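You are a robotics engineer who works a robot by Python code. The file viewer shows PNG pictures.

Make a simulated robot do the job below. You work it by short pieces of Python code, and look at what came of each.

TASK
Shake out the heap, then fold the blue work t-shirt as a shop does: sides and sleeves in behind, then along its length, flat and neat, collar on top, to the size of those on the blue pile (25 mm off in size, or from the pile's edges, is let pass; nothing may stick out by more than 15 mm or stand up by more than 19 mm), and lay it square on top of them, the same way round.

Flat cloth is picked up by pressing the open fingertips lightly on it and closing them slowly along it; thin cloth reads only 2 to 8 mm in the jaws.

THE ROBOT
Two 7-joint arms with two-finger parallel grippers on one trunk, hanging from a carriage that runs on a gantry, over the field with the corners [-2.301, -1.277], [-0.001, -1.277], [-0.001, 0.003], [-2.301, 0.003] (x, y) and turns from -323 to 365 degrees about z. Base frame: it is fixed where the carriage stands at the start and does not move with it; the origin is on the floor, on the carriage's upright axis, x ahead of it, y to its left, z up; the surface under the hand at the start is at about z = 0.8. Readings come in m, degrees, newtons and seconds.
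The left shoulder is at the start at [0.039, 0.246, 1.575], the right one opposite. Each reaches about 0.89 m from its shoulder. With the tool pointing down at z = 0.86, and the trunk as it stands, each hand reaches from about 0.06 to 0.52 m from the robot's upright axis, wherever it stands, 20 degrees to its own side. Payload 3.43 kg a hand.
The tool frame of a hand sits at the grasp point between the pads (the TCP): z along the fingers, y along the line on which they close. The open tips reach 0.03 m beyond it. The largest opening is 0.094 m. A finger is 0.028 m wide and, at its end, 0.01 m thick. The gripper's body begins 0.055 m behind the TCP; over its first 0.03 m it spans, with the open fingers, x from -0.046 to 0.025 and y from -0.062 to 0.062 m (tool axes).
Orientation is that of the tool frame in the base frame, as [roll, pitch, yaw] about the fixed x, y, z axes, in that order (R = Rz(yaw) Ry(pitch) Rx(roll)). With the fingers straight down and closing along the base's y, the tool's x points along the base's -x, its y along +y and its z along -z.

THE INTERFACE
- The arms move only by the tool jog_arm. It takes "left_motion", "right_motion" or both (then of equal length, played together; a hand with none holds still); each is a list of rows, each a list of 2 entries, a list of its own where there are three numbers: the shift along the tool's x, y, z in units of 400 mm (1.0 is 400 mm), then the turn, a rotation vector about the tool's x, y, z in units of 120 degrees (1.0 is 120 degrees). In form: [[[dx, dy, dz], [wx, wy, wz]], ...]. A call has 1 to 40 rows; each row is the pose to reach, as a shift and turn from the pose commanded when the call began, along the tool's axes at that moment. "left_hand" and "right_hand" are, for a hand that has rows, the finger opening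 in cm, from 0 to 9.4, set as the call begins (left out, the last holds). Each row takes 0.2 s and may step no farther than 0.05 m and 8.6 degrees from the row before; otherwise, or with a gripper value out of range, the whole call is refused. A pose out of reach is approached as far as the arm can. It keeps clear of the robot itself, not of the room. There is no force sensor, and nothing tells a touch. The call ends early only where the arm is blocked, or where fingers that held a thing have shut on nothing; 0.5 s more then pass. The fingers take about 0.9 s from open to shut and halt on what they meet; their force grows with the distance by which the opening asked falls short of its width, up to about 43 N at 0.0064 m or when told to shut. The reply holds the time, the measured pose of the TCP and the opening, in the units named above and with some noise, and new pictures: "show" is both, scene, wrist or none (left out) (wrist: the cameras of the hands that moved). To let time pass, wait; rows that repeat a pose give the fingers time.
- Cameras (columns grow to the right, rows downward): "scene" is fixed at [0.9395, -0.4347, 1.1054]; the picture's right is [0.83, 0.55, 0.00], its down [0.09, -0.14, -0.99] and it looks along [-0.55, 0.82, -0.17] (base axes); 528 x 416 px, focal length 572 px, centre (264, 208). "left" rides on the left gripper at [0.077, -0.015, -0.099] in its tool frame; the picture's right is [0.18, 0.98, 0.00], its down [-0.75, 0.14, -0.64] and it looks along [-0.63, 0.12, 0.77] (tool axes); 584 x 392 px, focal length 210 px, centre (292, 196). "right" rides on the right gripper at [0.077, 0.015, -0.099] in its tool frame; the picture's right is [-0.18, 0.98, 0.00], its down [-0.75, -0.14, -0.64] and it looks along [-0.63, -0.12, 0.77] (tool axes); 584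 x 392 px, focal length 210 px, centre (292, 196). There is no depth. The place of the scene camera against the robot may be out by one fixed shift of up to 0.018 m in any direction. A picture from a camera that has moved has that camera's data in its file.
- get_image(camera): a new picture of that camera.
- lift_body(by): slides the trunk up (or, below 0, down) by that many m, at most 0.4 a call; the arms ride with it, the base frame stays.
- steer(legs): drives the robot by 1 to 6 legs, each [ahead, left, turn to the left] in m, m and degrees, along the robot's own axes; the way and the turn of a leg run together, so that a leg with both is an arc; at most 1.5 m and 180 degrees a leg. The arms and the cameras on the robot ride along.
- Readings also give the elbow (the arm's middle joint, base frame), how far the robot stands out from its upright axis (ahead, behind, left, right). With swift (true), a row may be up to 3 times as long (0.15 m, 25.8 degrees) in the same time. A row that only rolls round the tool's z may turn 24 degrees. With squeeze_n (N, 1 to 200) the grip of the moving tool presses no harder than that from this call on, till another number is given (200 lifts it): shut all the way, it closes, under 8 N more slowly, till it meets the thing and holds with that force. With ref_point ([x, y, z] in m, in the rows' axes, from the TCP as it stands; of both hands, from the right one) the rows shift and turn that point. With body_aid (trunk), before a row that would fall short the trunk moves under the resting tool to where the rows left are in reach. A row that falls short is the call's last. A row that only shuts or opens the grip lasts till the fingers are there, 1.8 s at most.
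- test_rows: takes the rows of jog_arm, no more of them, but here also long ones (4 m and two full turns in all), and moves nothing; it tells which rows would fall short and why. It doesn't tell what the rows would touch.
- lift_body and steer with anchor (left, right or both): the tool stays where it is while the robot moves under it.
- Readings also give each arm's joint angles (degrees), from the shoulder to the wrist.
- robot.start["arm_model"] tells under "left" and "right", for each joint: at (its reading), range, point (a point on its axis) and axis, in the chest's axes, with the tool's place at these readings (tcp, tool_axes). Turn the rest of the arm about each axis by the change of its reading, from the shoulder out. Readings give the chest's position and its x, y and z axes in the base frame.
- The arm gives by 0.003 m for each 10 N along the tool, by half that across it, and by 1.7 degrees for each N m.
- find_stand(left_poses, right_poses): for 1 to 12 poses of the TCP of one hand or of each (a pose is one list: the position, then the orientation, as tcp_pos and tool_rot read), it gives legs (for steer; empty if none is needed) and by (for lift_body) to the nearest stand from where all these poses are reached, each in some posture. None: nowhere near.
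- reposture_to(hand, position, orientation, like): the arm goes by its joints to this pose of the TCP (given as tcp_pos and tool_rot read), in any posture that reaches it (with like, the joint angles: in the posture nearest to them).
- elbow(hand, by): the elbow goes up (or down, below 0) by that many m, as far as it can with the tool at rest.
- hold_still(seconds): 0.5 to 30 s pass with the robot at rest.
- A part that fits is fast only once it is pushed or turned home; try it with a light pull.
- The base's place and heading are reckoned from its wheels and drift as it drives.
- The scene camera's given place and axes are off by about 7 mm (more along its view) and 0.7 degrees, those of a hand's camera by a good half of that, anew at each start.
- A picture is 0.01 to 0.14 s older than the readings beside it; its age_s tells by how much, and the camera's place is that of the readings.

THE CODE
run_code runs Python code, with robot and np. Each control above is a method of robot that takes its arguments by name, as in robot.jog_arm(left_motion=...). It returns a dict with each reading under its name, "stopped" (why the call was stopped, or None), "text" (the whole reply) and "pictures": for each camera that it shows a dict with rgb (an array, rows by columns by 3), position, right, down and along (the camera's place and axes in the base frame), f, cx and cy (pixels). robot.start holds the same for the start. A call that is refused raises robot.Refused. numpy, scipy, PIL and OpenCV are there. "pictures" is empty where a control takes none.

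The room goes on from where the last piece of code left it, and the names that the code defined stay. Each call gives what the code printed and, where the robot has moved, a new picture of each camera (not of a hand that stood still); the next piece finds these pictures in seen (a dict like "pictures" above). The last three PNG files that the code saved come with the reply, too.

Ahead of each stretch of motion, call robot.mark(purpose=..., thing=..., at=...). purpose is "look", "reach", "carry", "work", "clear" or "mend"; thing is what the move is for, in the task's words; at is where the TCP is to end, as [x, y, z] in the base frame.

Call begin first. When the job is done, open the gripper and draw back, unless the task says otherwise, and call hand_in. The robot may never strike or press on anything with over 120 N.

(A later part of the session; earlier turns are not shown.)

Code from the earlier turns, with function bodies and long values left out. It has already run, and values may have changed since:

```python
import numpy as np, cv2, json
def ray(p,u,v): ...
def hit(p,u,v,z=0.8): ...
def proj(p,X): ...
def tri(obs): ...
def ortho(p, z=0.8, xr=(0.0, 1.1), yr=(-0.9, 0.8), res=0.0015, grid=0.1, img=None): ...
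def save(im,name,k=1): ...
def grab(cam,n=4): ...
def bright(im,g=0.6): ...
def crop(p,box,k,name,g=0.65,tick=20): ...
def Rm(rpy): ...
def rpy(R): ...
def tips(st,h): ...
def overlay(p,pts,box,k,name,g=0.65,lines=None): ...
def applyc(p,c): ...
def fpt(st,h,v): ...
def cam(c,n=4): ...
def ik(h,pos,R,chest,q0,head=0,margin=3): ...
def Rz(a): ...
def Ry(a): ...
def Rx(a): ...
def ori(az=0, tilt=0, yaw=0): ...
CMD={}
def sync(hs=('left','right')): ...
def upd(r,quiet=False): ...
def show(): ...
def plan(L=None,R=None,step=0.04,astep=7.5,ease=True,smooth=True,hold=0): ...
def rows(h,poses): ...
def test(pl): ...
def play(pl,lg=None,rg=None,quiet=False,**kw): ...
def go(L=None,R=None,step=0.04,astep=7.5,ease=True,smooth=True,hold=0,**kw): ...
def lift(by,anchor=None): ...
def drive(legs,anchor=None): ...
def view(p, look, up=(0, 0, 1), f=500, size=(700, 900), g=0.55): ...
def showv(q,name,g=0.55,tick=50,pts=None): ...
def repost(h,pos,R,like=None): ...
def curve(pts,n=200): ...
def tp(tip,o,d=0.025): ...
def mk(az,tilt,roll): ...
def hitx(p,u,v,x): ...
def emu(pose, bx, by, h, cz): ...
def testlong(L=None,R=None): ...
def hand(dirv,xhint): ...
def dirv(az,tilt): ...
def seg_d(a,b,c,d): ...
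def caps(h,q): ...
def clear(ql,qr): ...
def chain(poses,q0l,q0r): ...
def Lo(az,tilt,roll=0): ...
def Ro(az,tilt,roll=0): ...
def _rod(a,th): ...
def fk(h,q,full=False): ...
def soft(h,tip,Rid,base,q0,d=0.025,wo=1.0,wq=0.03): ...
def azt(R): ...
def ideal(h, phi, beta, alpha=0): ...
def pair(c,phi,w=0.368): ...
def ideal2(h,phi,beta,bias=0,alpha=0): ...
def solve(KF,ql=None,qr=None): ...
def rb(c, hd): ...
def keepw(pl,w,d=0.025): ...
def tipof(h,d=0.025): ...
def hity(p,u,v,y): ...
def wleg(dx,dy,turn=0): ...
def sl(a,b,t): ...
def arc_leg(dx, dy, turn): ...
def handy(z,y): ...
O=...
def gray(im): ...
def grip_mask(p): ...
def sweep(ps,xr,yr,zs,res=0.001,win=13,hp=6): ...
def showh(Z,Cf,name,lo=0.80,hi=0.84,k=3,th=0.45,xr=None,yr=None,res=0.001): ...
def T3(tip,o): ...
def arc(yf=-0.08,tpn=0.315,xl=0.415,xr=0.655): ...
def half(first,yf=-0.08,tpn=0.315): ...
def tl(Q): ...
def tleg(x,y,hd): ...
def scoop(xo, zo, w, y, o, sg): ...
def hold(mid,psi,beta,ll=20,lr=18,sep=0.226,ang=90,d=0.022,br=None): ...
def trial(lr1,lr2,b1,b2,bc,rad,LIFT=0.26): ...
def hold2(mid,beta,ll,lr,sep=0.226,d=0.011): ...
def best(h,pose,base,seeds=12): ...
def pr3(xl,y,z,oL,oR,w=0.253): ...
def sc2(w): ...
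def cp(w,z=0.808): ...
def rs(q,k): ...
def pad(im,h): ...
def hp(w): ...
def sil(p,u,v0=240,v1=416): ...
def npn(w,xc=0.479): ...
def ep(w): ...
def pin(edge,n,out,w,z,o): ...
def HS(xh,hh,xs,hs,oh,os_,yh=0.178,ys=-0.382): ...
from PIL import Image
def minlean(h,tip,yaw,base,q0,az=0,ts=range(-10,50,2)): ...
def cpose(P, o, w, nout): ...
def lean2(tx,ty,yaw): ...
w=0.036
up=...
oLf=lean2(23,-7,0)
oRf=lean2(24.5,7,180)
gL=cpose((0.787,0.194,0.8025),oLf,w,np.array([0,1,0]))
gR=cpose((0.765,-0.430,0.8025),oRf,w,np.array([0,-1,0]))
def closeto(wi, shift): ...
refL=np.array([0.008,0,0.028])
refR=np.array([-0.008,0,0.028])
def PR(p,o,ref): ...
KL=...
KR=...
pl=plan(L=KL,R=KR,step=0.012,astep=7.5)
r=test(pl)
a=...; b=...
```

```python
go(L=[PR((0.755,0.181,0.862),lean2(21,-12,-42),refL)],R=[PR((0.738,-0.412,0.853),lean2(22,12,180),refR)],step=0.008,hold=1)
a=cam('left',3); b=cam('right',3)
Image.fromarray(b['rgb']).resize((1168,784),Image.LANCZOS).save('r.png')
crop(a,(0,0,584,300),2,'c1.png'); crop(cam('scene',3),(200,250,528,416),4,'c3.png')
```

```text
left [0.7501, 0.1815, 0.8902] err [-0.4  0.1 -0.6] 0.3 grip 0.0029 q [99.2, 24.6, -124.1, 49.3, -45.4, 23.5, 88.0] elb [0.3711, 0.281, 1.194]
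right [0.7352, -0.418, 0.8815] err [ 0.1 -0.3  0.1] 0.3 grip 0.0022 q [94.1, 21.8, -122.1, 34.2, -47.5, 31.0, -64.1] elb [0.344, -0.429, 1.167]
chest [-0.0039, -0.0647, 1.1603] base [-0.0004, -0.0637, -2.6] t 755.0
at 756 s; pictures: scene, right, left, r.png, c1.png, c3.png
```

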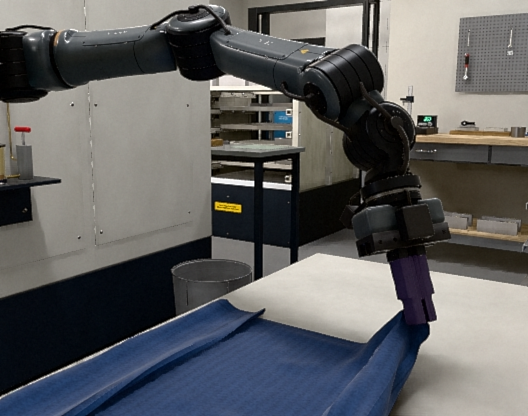

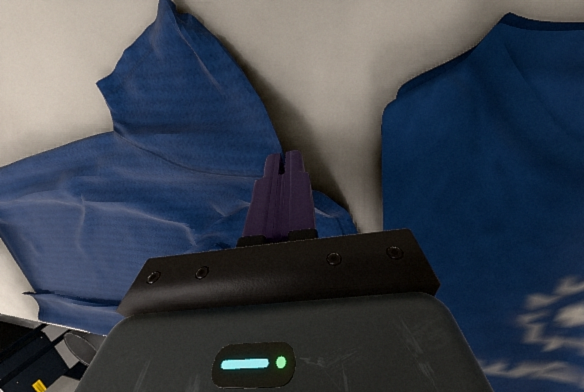

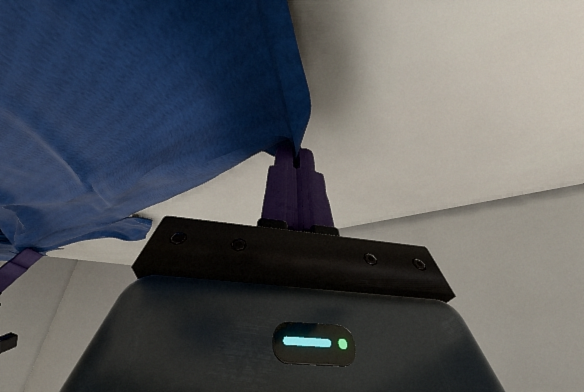

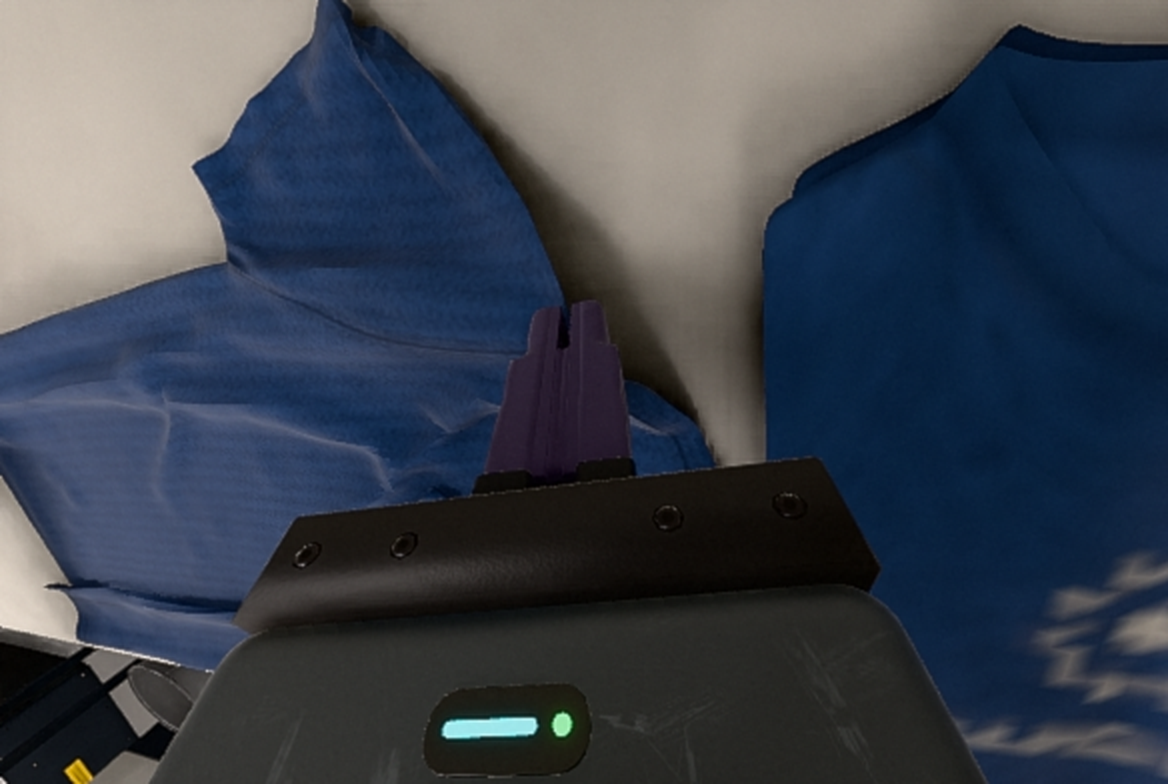

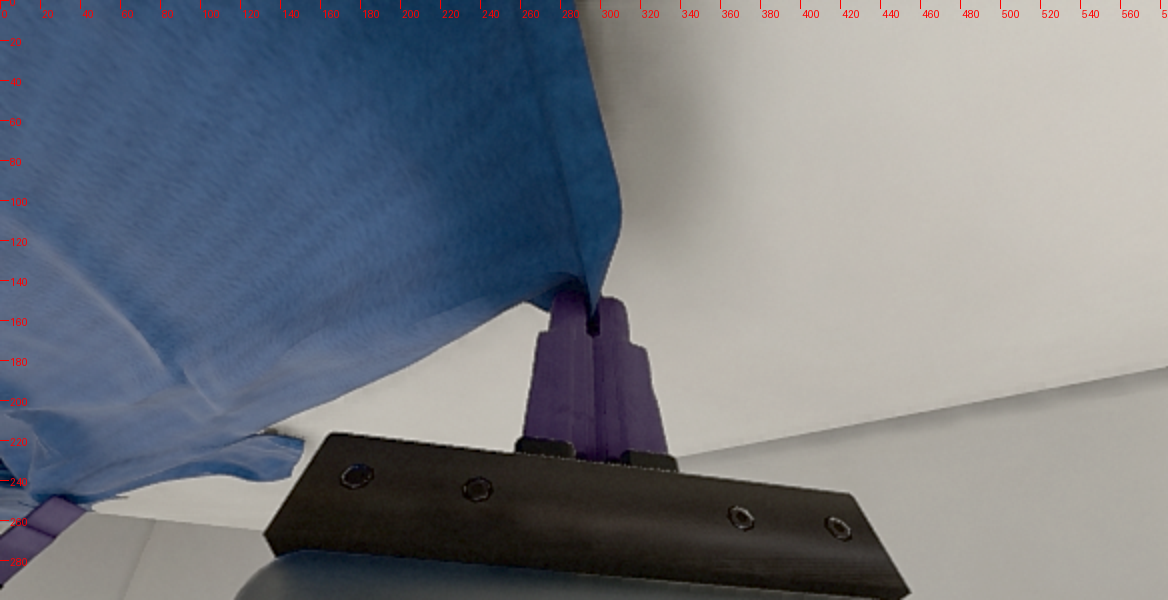

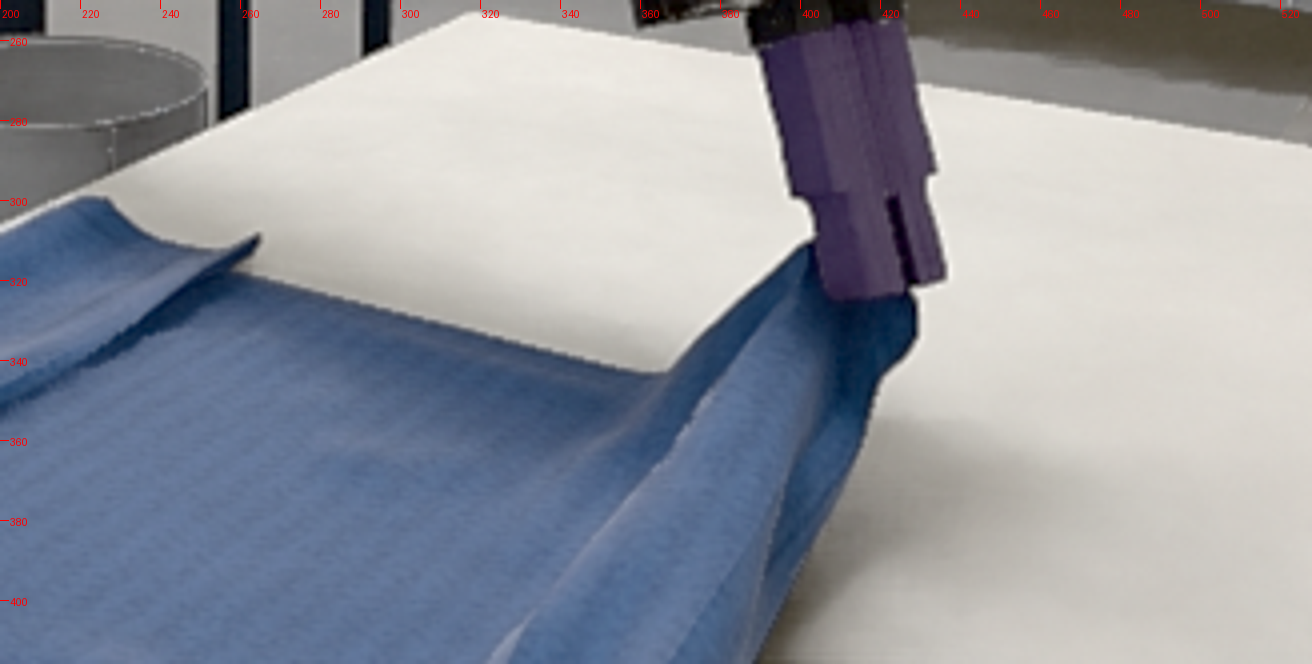

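```python
s=cam('scene',3)
def curve_match(pa,pts_a,pb,pts_b):
    # for each pixel of a, the 3D point whose projection in b is nearest the polyline pts_b
    B=np.array(pts_b,float); Bs=np.concatenate([np.linspace(B[i],B[i+1],60) for i in range(len(B)-1)])
    for u,v in pts_a:
        best_=None
        for z in np.arange(0.795,0.90,0.001):
            X=np.array(hit(pa,u,v,z)); X=np.r_[X[:2],z]
            d=np.linalg.norm(Bs-proj(pb,X)[0],axis=1).min()
            if best_ is None or d<best_[0]: best_=(d,X)
        print((u,v),best_[1].round(3),round(best_[0],1))
curve_match(b,[(112,131),(80,137),(50,147),(20,160),(2,167)],a,[(262,151),(230,167),(200,181),(170,196),(130,215),(100,226)])
print(); curve_match(s,[(389,415),(400,395),(412,370)],a,[(262,151),(230,167),(200,181),(170,196),(130,215),(100,226)])
O(b,'or.png',xr=(0.45,0.95),yr=(-0.50,0.25),res=0.0007,z=0.812,grid=0.05)
```

```text
(112, 131) [ 0.796 -0.206  0.816] 0.2
(80, 137) [ 0.795 -0.157  0.818] 0.3
(50, 147) [ 0.79  -0.102  0.82 ] 0.1
(20, 160) [ 0.781 -0.05   0.828] 0.4
(2, 167) [ 0.775 -0.015  0.832] 0.2

(389, 415) [0.778 0.029 0.827] 0.4
(400, 395) [0.774 0.068 0.828] 0.2
(412, 370) [0.768 0.119 0.831] 0.6
at 756 s; pictures: or.png
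```

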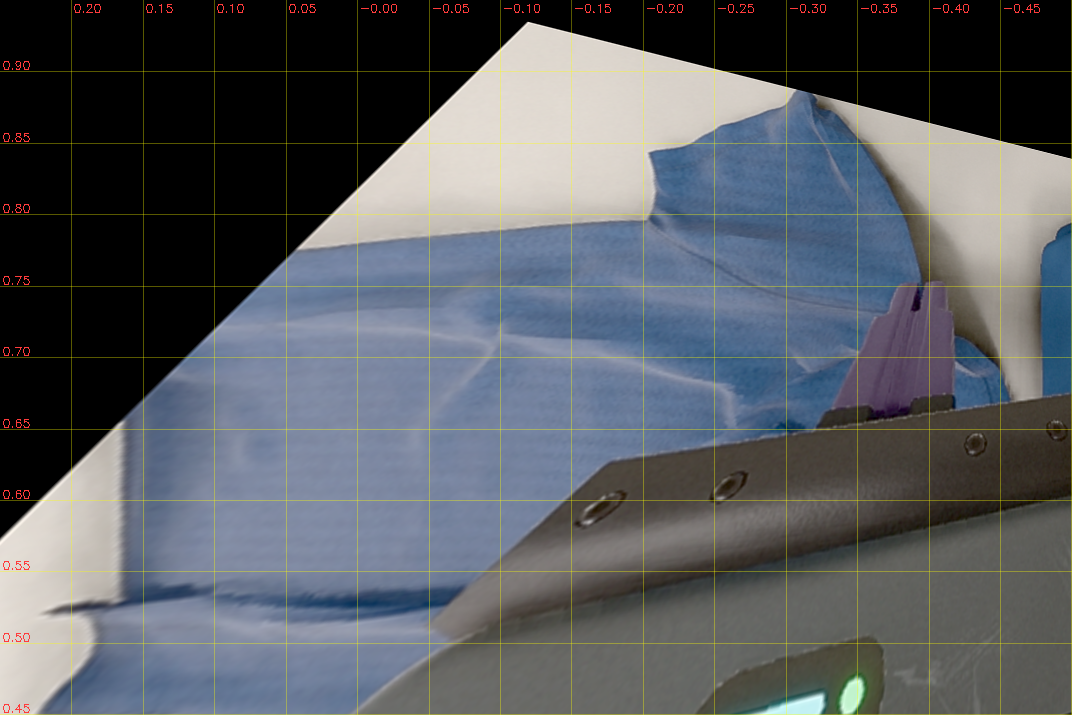

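```python
go(L=[PR((0.738,0.188,0.872),lean2(19,-13,-60),refL)],R=[PR((0.724,-0.4155,0.860),lean2(20,13,180),refR)],step=0.008,hold=1)
a=cam('left',3); b=cam('right',3); s=cam('scene',3)
Image.fromarray(b['rgb']).resize((1168,784),Image.LANCZOS).save('r.png')
crop(a,(0,0,584,300),2,'c1.png'); crop(s,(200,250,528,416),4,'c3.png')
```

```text
left [0.732, 0.1872, 0.8996] err [-0.6 -0.1 -1. ] 0.2 grip 0.0031 q [102.3, 27.5, -125.8, 55.0, -45.8, 24.7, 71.9] elb [0.363, 0.298, 1.209]
right [0.7226, -0.4224, 0.8883] err [ 0.4 -0.7 -0.1] 0.2 grip 0.0022 q [95.7, 24.5, -121.1, 38.1, -49.6, 30.9, -64.6] elb [0.338, -0.444, 1.176]
chest [-0.004, -0.0649, 1.1603] base [-0.0004, -0.0637, -2.6] t 756.7
at 757 s; pictures: scene, right, left, r.png, c1.png, c3.png
```

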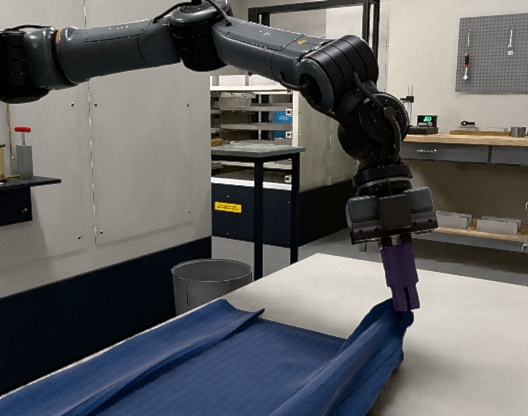

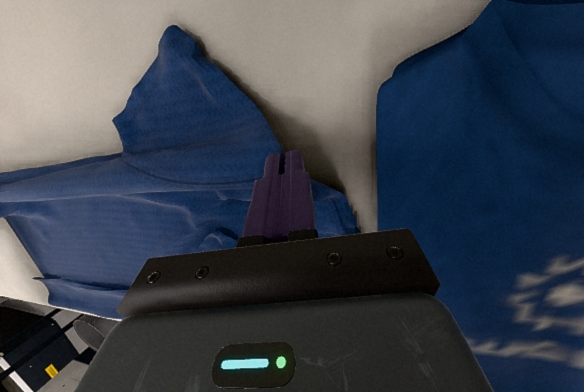

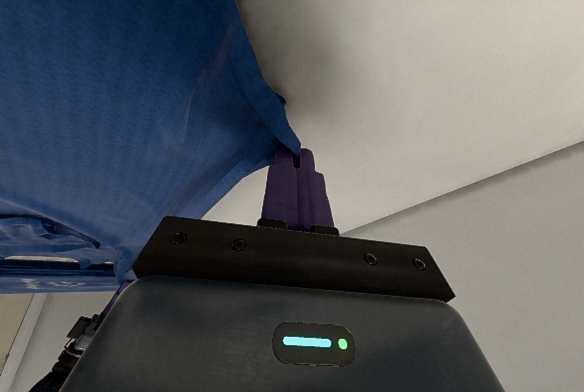

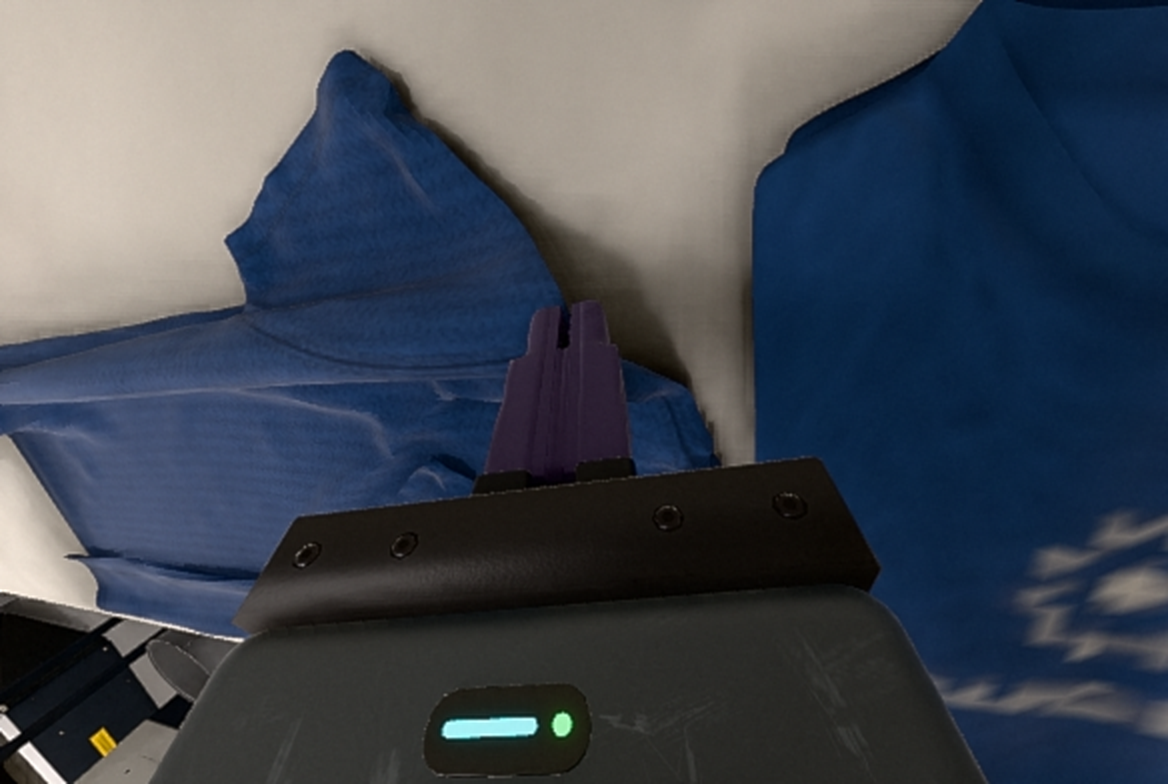

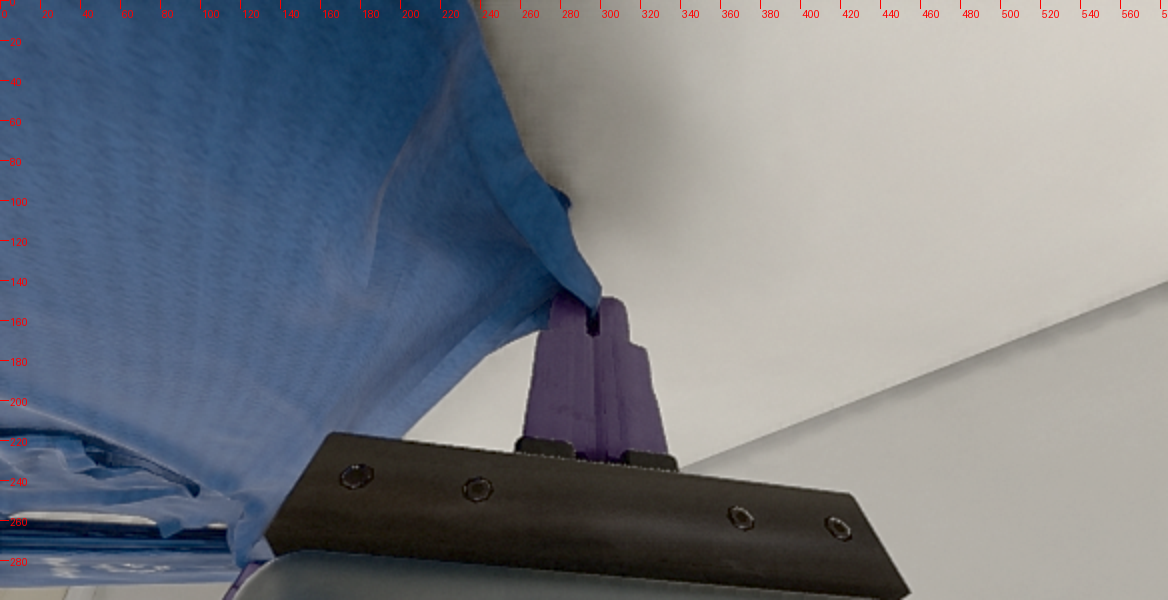

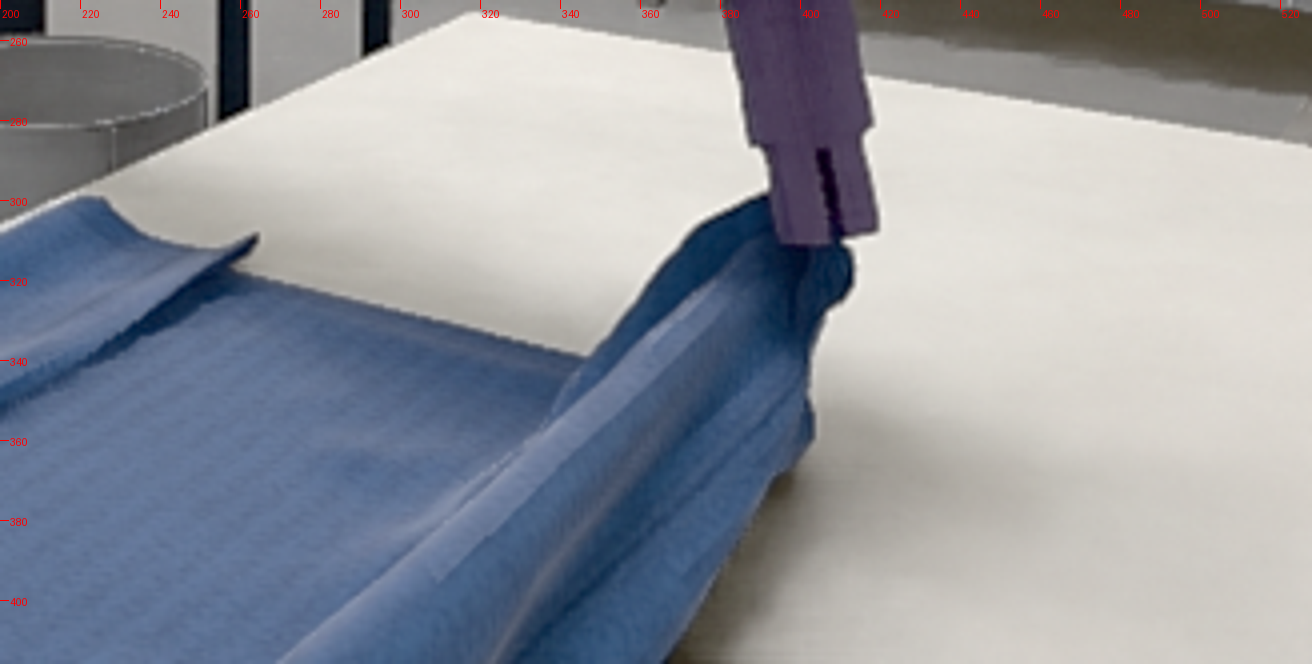

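```python
pl=plan(L=[PR((0.728,0.189,0.882),lean2(17,-13,-105),refL),PR((0.708,0.19,0.878),lean2(14,-14,-140),refL)],R=[PR((0.714,-0.4155,0.865),lean2(19,13,180),refR),PR((0.70,-0.4145,0.863),lean2(18,13,180),refR)],step=0.008,hold=1)
r=test(pl); print(r['text'][:200])
if 'every row' in r['text']:
    play(pl)
    a=cam('left',3); b=cam('right',3); s=cam('scene',3)
    Image.fromarray(b['rgb']).resize((1168,784),Image.LANCZOS).save('r.png')
    crop(a,(0,0,584,300),2,'c1.png'); crop(s,(200,250,528,416),4,'c3.png')
```

```text
13 rows: every row is in reach
every row is in reach
left [0.6947, 0.191, 0.9031] err [-0.6 -0.4 -1.1] 0.2 grip 0.0029 q [104.5, 31.7, -124.7, 62.4, -50.3, 25.4, -7.7] elb [0.352, 0.321, 1.22]
right [0.6992, -0.4218, 0.8913] err [ 0.  -1.  -0.1] 0.2 grip 0.0022 q [97.7, 28.8, -119.5, 46.5, -52.4, 27.9, -64.1] elb [0.327, -0.466, 1.188]
chest [-0.0039, -0.0649, 1.1621] base [-0.0004, -0.0637, -2.6] t 760.2
at 760 s; pictures: scene, right, left, r.png, c1.png, c3.png
```

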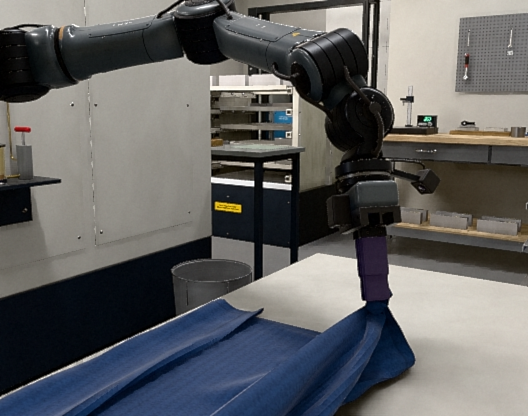

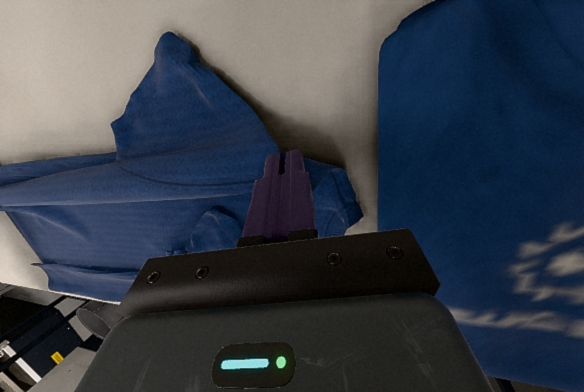

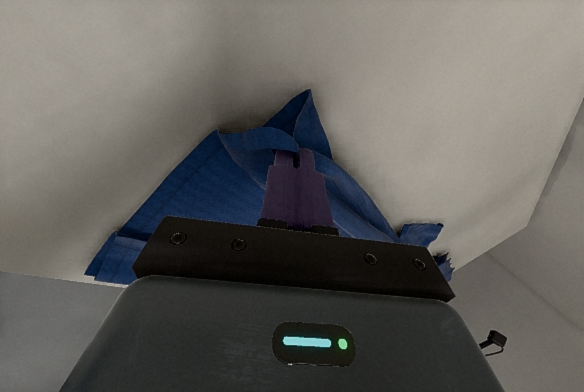

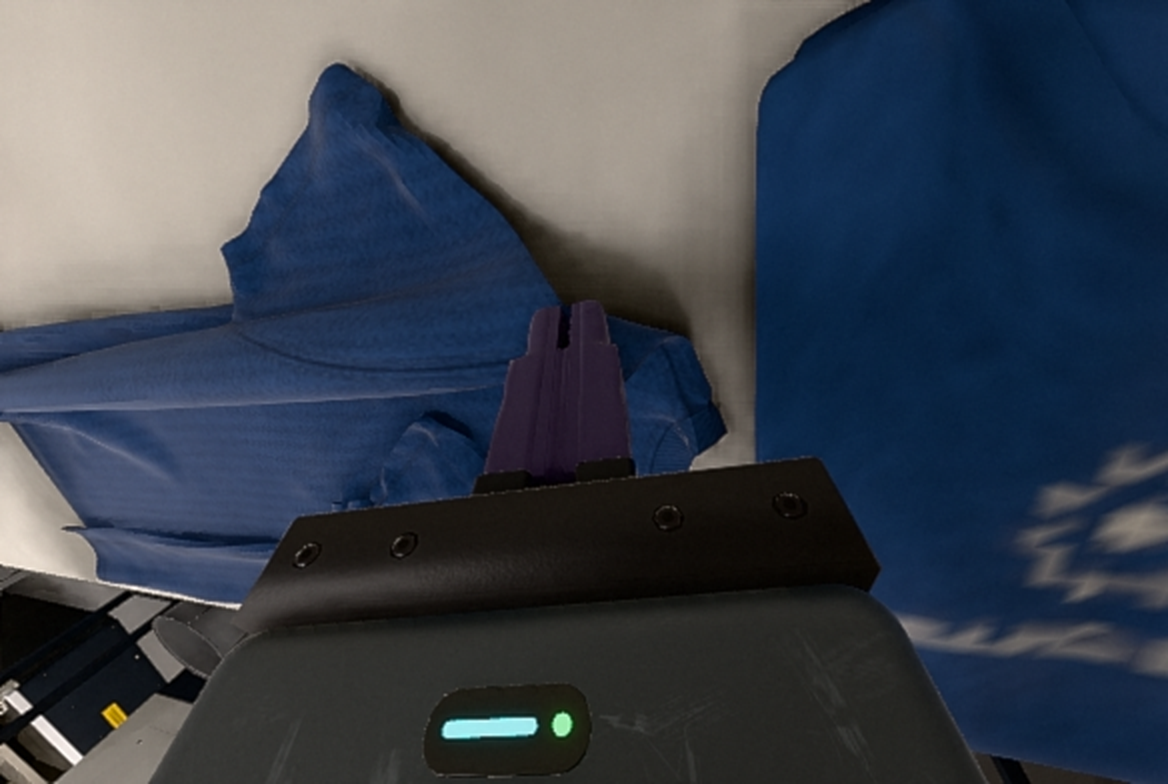

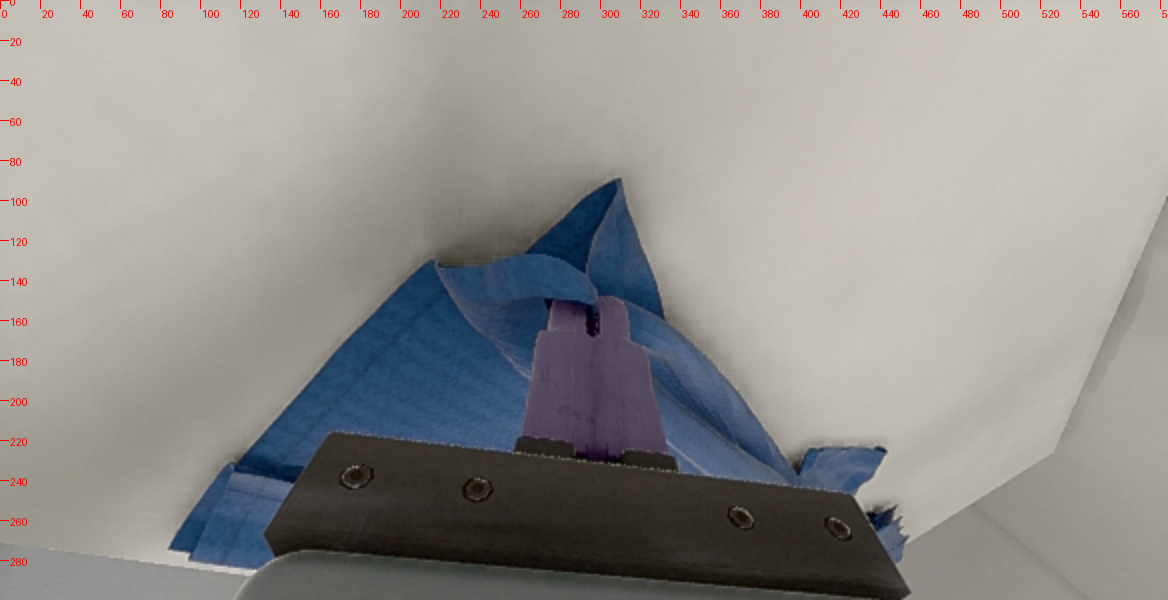

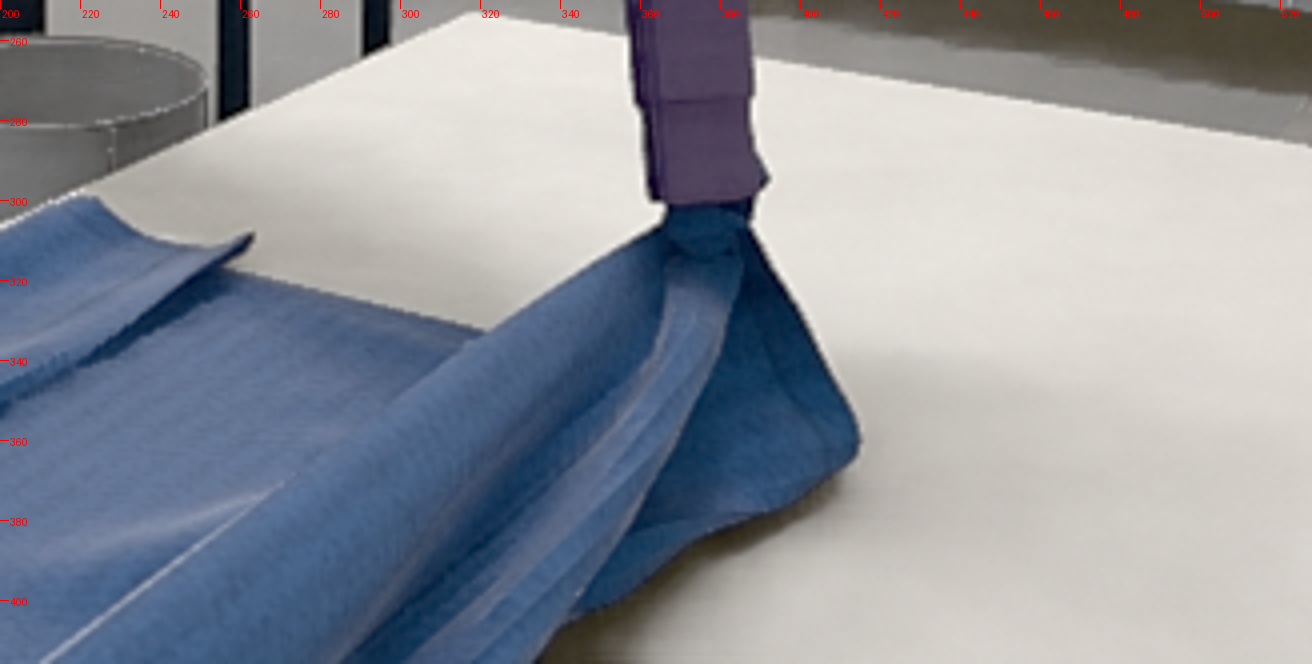

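```python
print(tri([(a,309,89),(s,414.5,360)]))
for z in (0.803,0.81): print(z,hit(a,218,130,z),hit(a,309,89,z),hit(a,84,274,z),hit(a,116,231,z))
O(a,'ol.png',xr=(0.40,0.85),yr=(-0.05,0.30),res=0.0005,z=0.806,grid=0.02)
O(b,'or.png',xr=(0.45,0.95),yr=(-0.50,0.25),res=0.0007,z=0.806,grid=0.05)
crop(a,(190,70,410,240),5,'c1.png')
```

```text
(array([0.751, 0.185, 0.812]), [array([-0.1,  0.2]), array([0.2, 0. ])])
0.803 [0.668 0.215 0.803] [0.752 0.181 0.803] [0.434 0.216 0.803] [0.514 0.221 0.803]
0.81 [0.67  0.217 0.81 ] [0.751 0.184 0.81 ] [0.445 0.218 0.81 ] [0.521 0.223 0.81 ]
at 760 s; pictures: ol.png, or.png, c1.png
```

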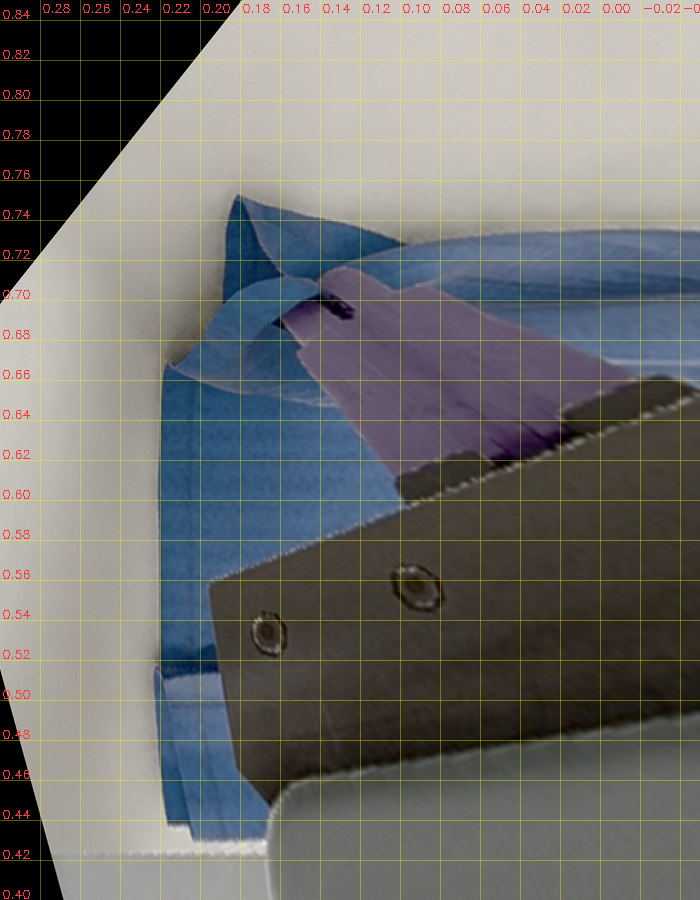

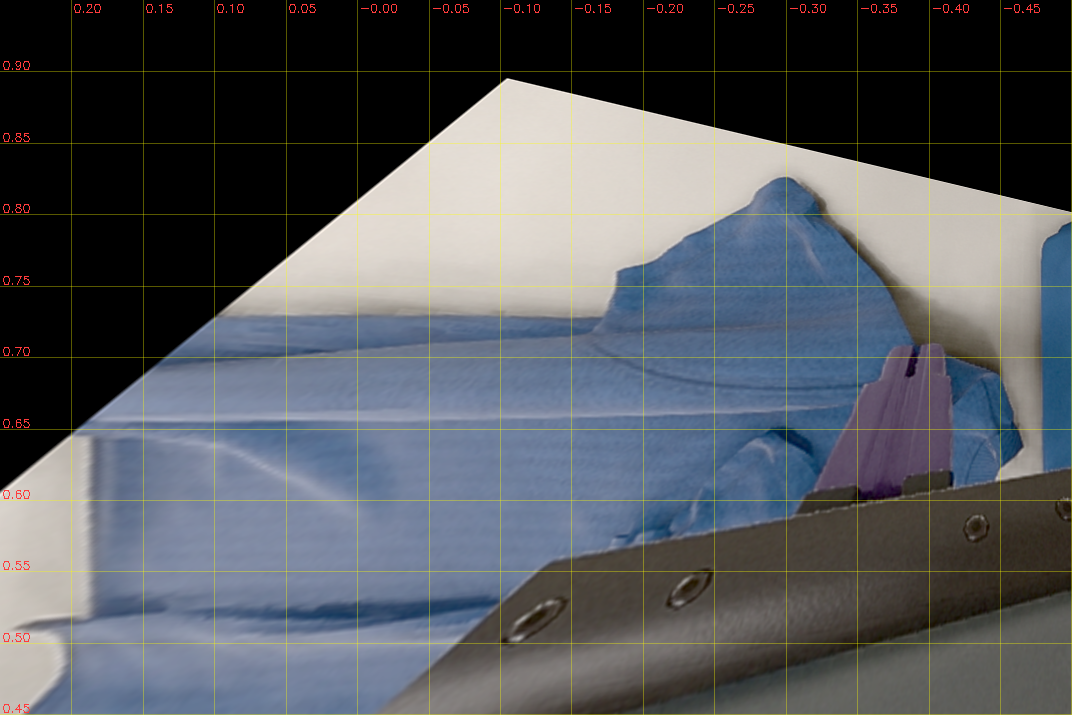

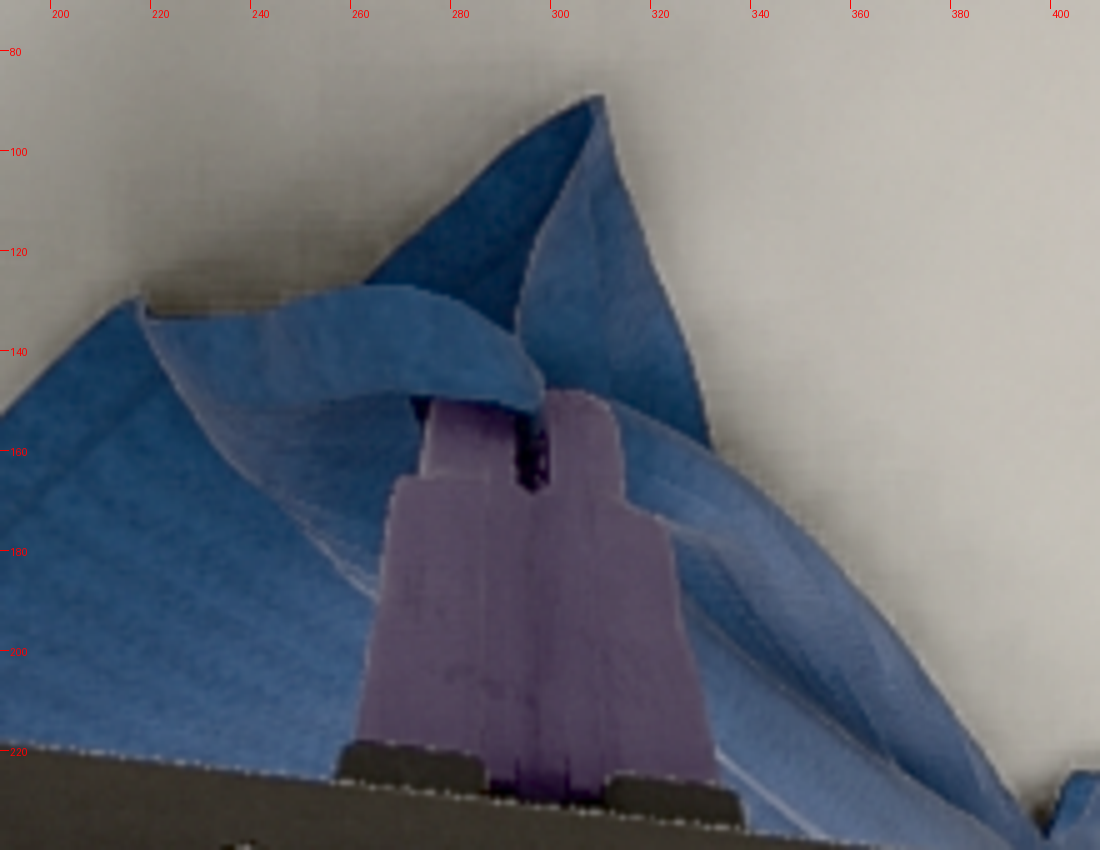

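```python
pl=plan(L=[PR((0.685,0.192,0.887),lean2(12,-14,-150),refL),PR((0.652,0.194,0.872),lean2(10,-14,-150),refL)],R=[PR((0.692,-0.413,0.860),lean2(17,13,180),refR),PR((0.678,-0.411,0.850),lean2(16,13,180),refR)],step=0.008,hold=1)
r=test(pl); print(r['text'][:200])
def look2(z=0.806):
    global a,b,s
    a=cam('left',3); b=cam('right',3); s=cam('scene',3)
    O(a,'ol.png',xr=(0.40,0.85),yr=(-0.25,0.30),res=0.0006,z=z,grid=0.02)
    O(b,'or.png',xr=(0.45,0.95),yr=(-0.50,0.25),res=0.0007,z=z,grid=0.05)
    crop(s,(120,250,450,416),4,'c3.png')
if 'every row' in r['text']:
    play(pl); look2()
```

```text
10 rows: every row is in reach
every row is in reach
left [0.6403, 0.196, 0.8974] err [-0.1 -0.7 -1.2] 0.2 grip 0.0029 q [106.9, 39.0, -123.2, 75.5, -53.9, 22.2, -15.3] elb [0.329, 0.359, 1.226]
right [0.6781, -0.4176, 0.8785] err [-0.1 -0.3  0.1] 0.2 grip 0.0022 q [97.8, 32.2, -118.1, 53.5, -53.3, 24.5, -62.5] elb [0.317, -0.484, 1.187]
chest [-0.0039, -0.0648, 1.1609] base [-0.0004, -0.0637, -2.6] t 762.7
at 763 s; pictures: scene, right, left, ol.png, or.png, c3.png
```

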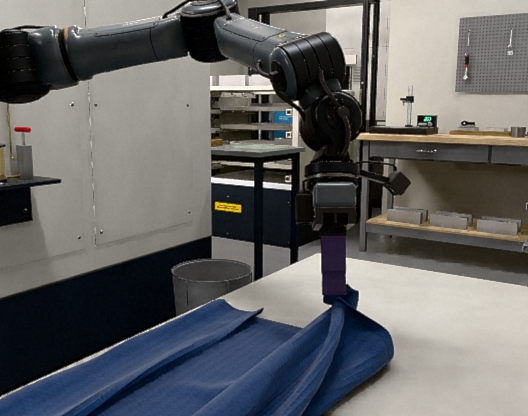

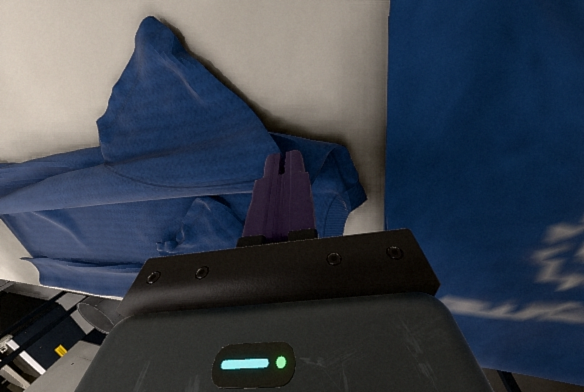

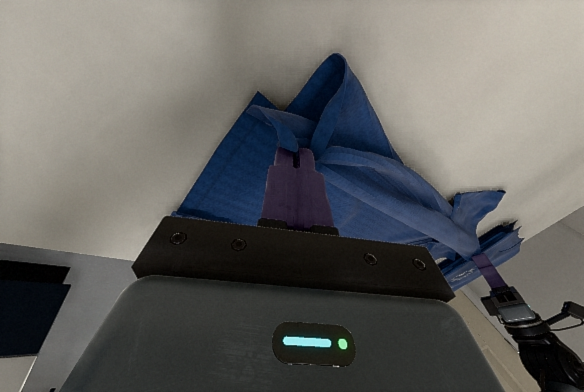

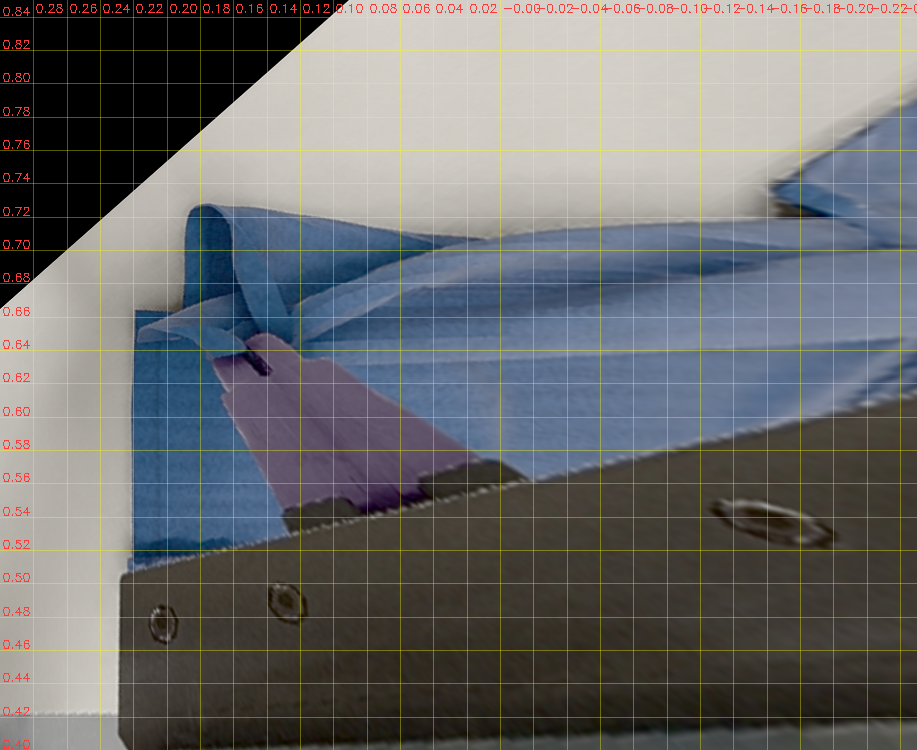

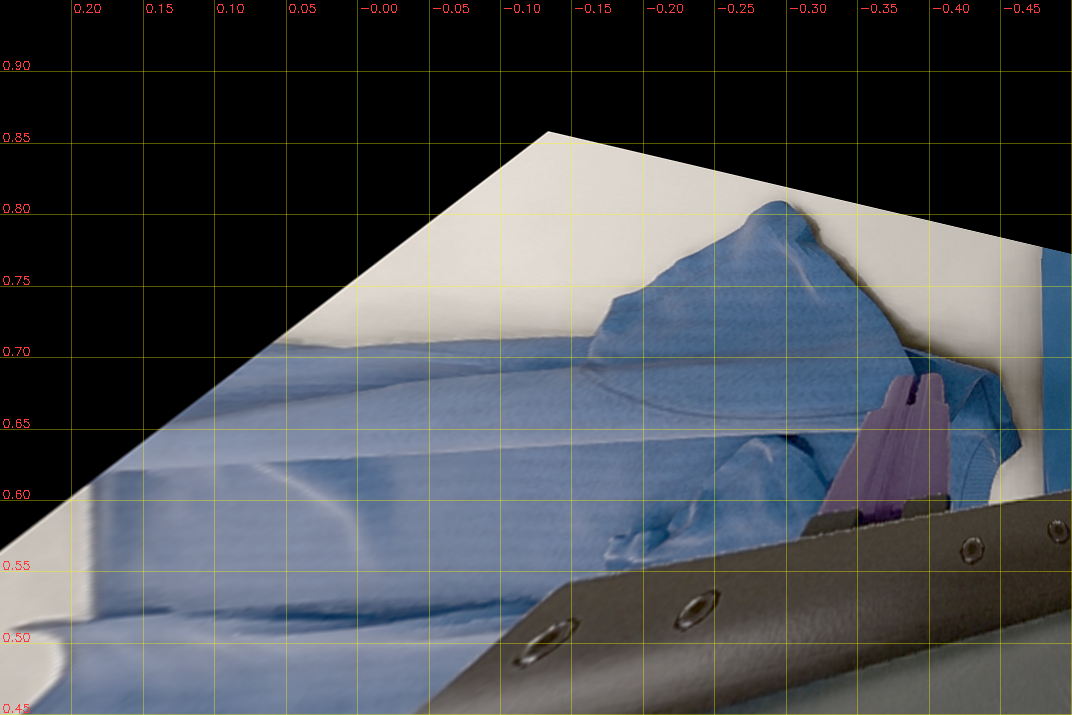

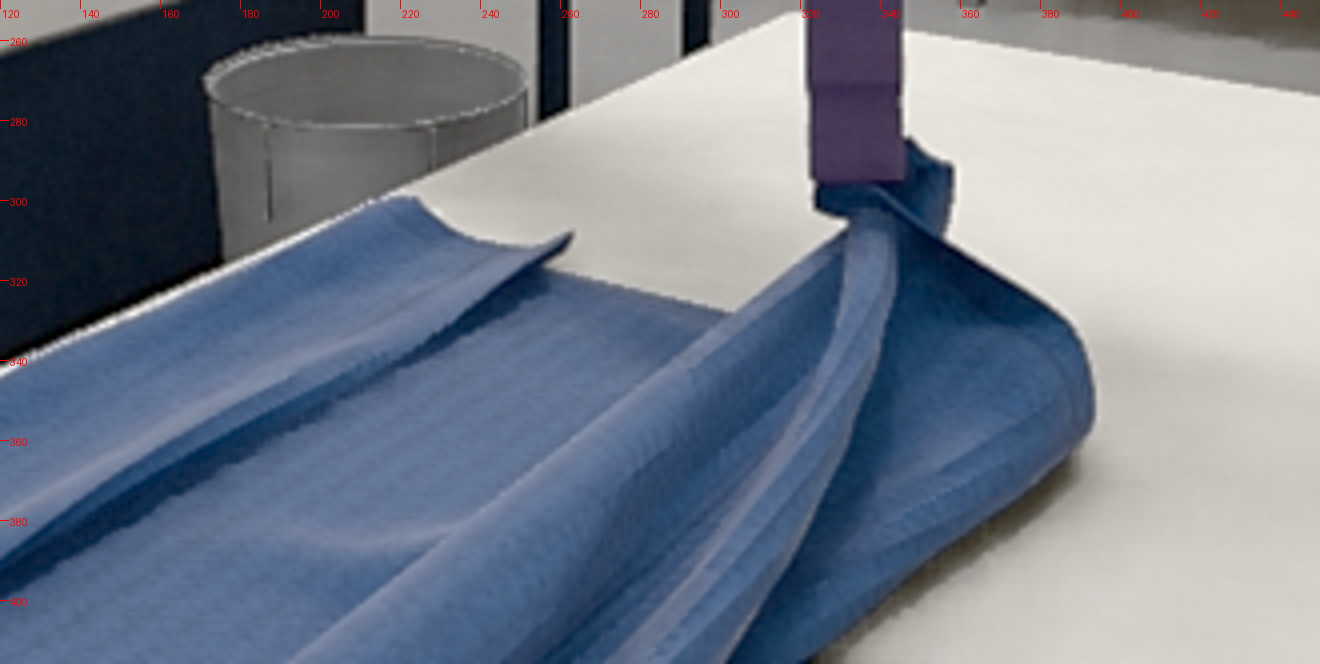

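```python
pl=plan(L=[PR((0.63,0.195,0.852),lean2(10,-14,-142),refL),PR((0.612,0.196,0.832),lean2(10,-14,-135),refL)],R=[PR((0.664,-0.409,0.836),lean2(15,13,180),refR),PR((0.654,-0.408,0.824),lean2(14,13,180),refR)],step=0.008,hold=1)
r=test(pl); print(r['text'][:200])
if 'every row' in r['text']:
    play(pl); look2()
```

```text
9 rows: every row is in reach
every row is in reach
left [0.6014, 0.1966, 0.8583] err [-0.2 -0.5 -0.9] 0.3 grip 0.0029 q [102.5, 45.6, -119.5, 85.1, -53.0, 13.7, 0.6] elb [0.312, 0.3899, 1.201]
right [0.6553, -0.4153, 0.8529] err [ 0.1 -1.   0.5] 0.4 grip 0.0022 q [96.3, 35.2, -117.3, 59.0, -52.9, 21.7, -61.5] elb [0.308, -0.499, 1.179]
chest [-0.0038, -0.0649, 1.1609] base [-0.0004, -0.0637, -2.6] t 764.8
at 765 s; pictures: scene, right, left, ol.png, or.png, c3.png
```

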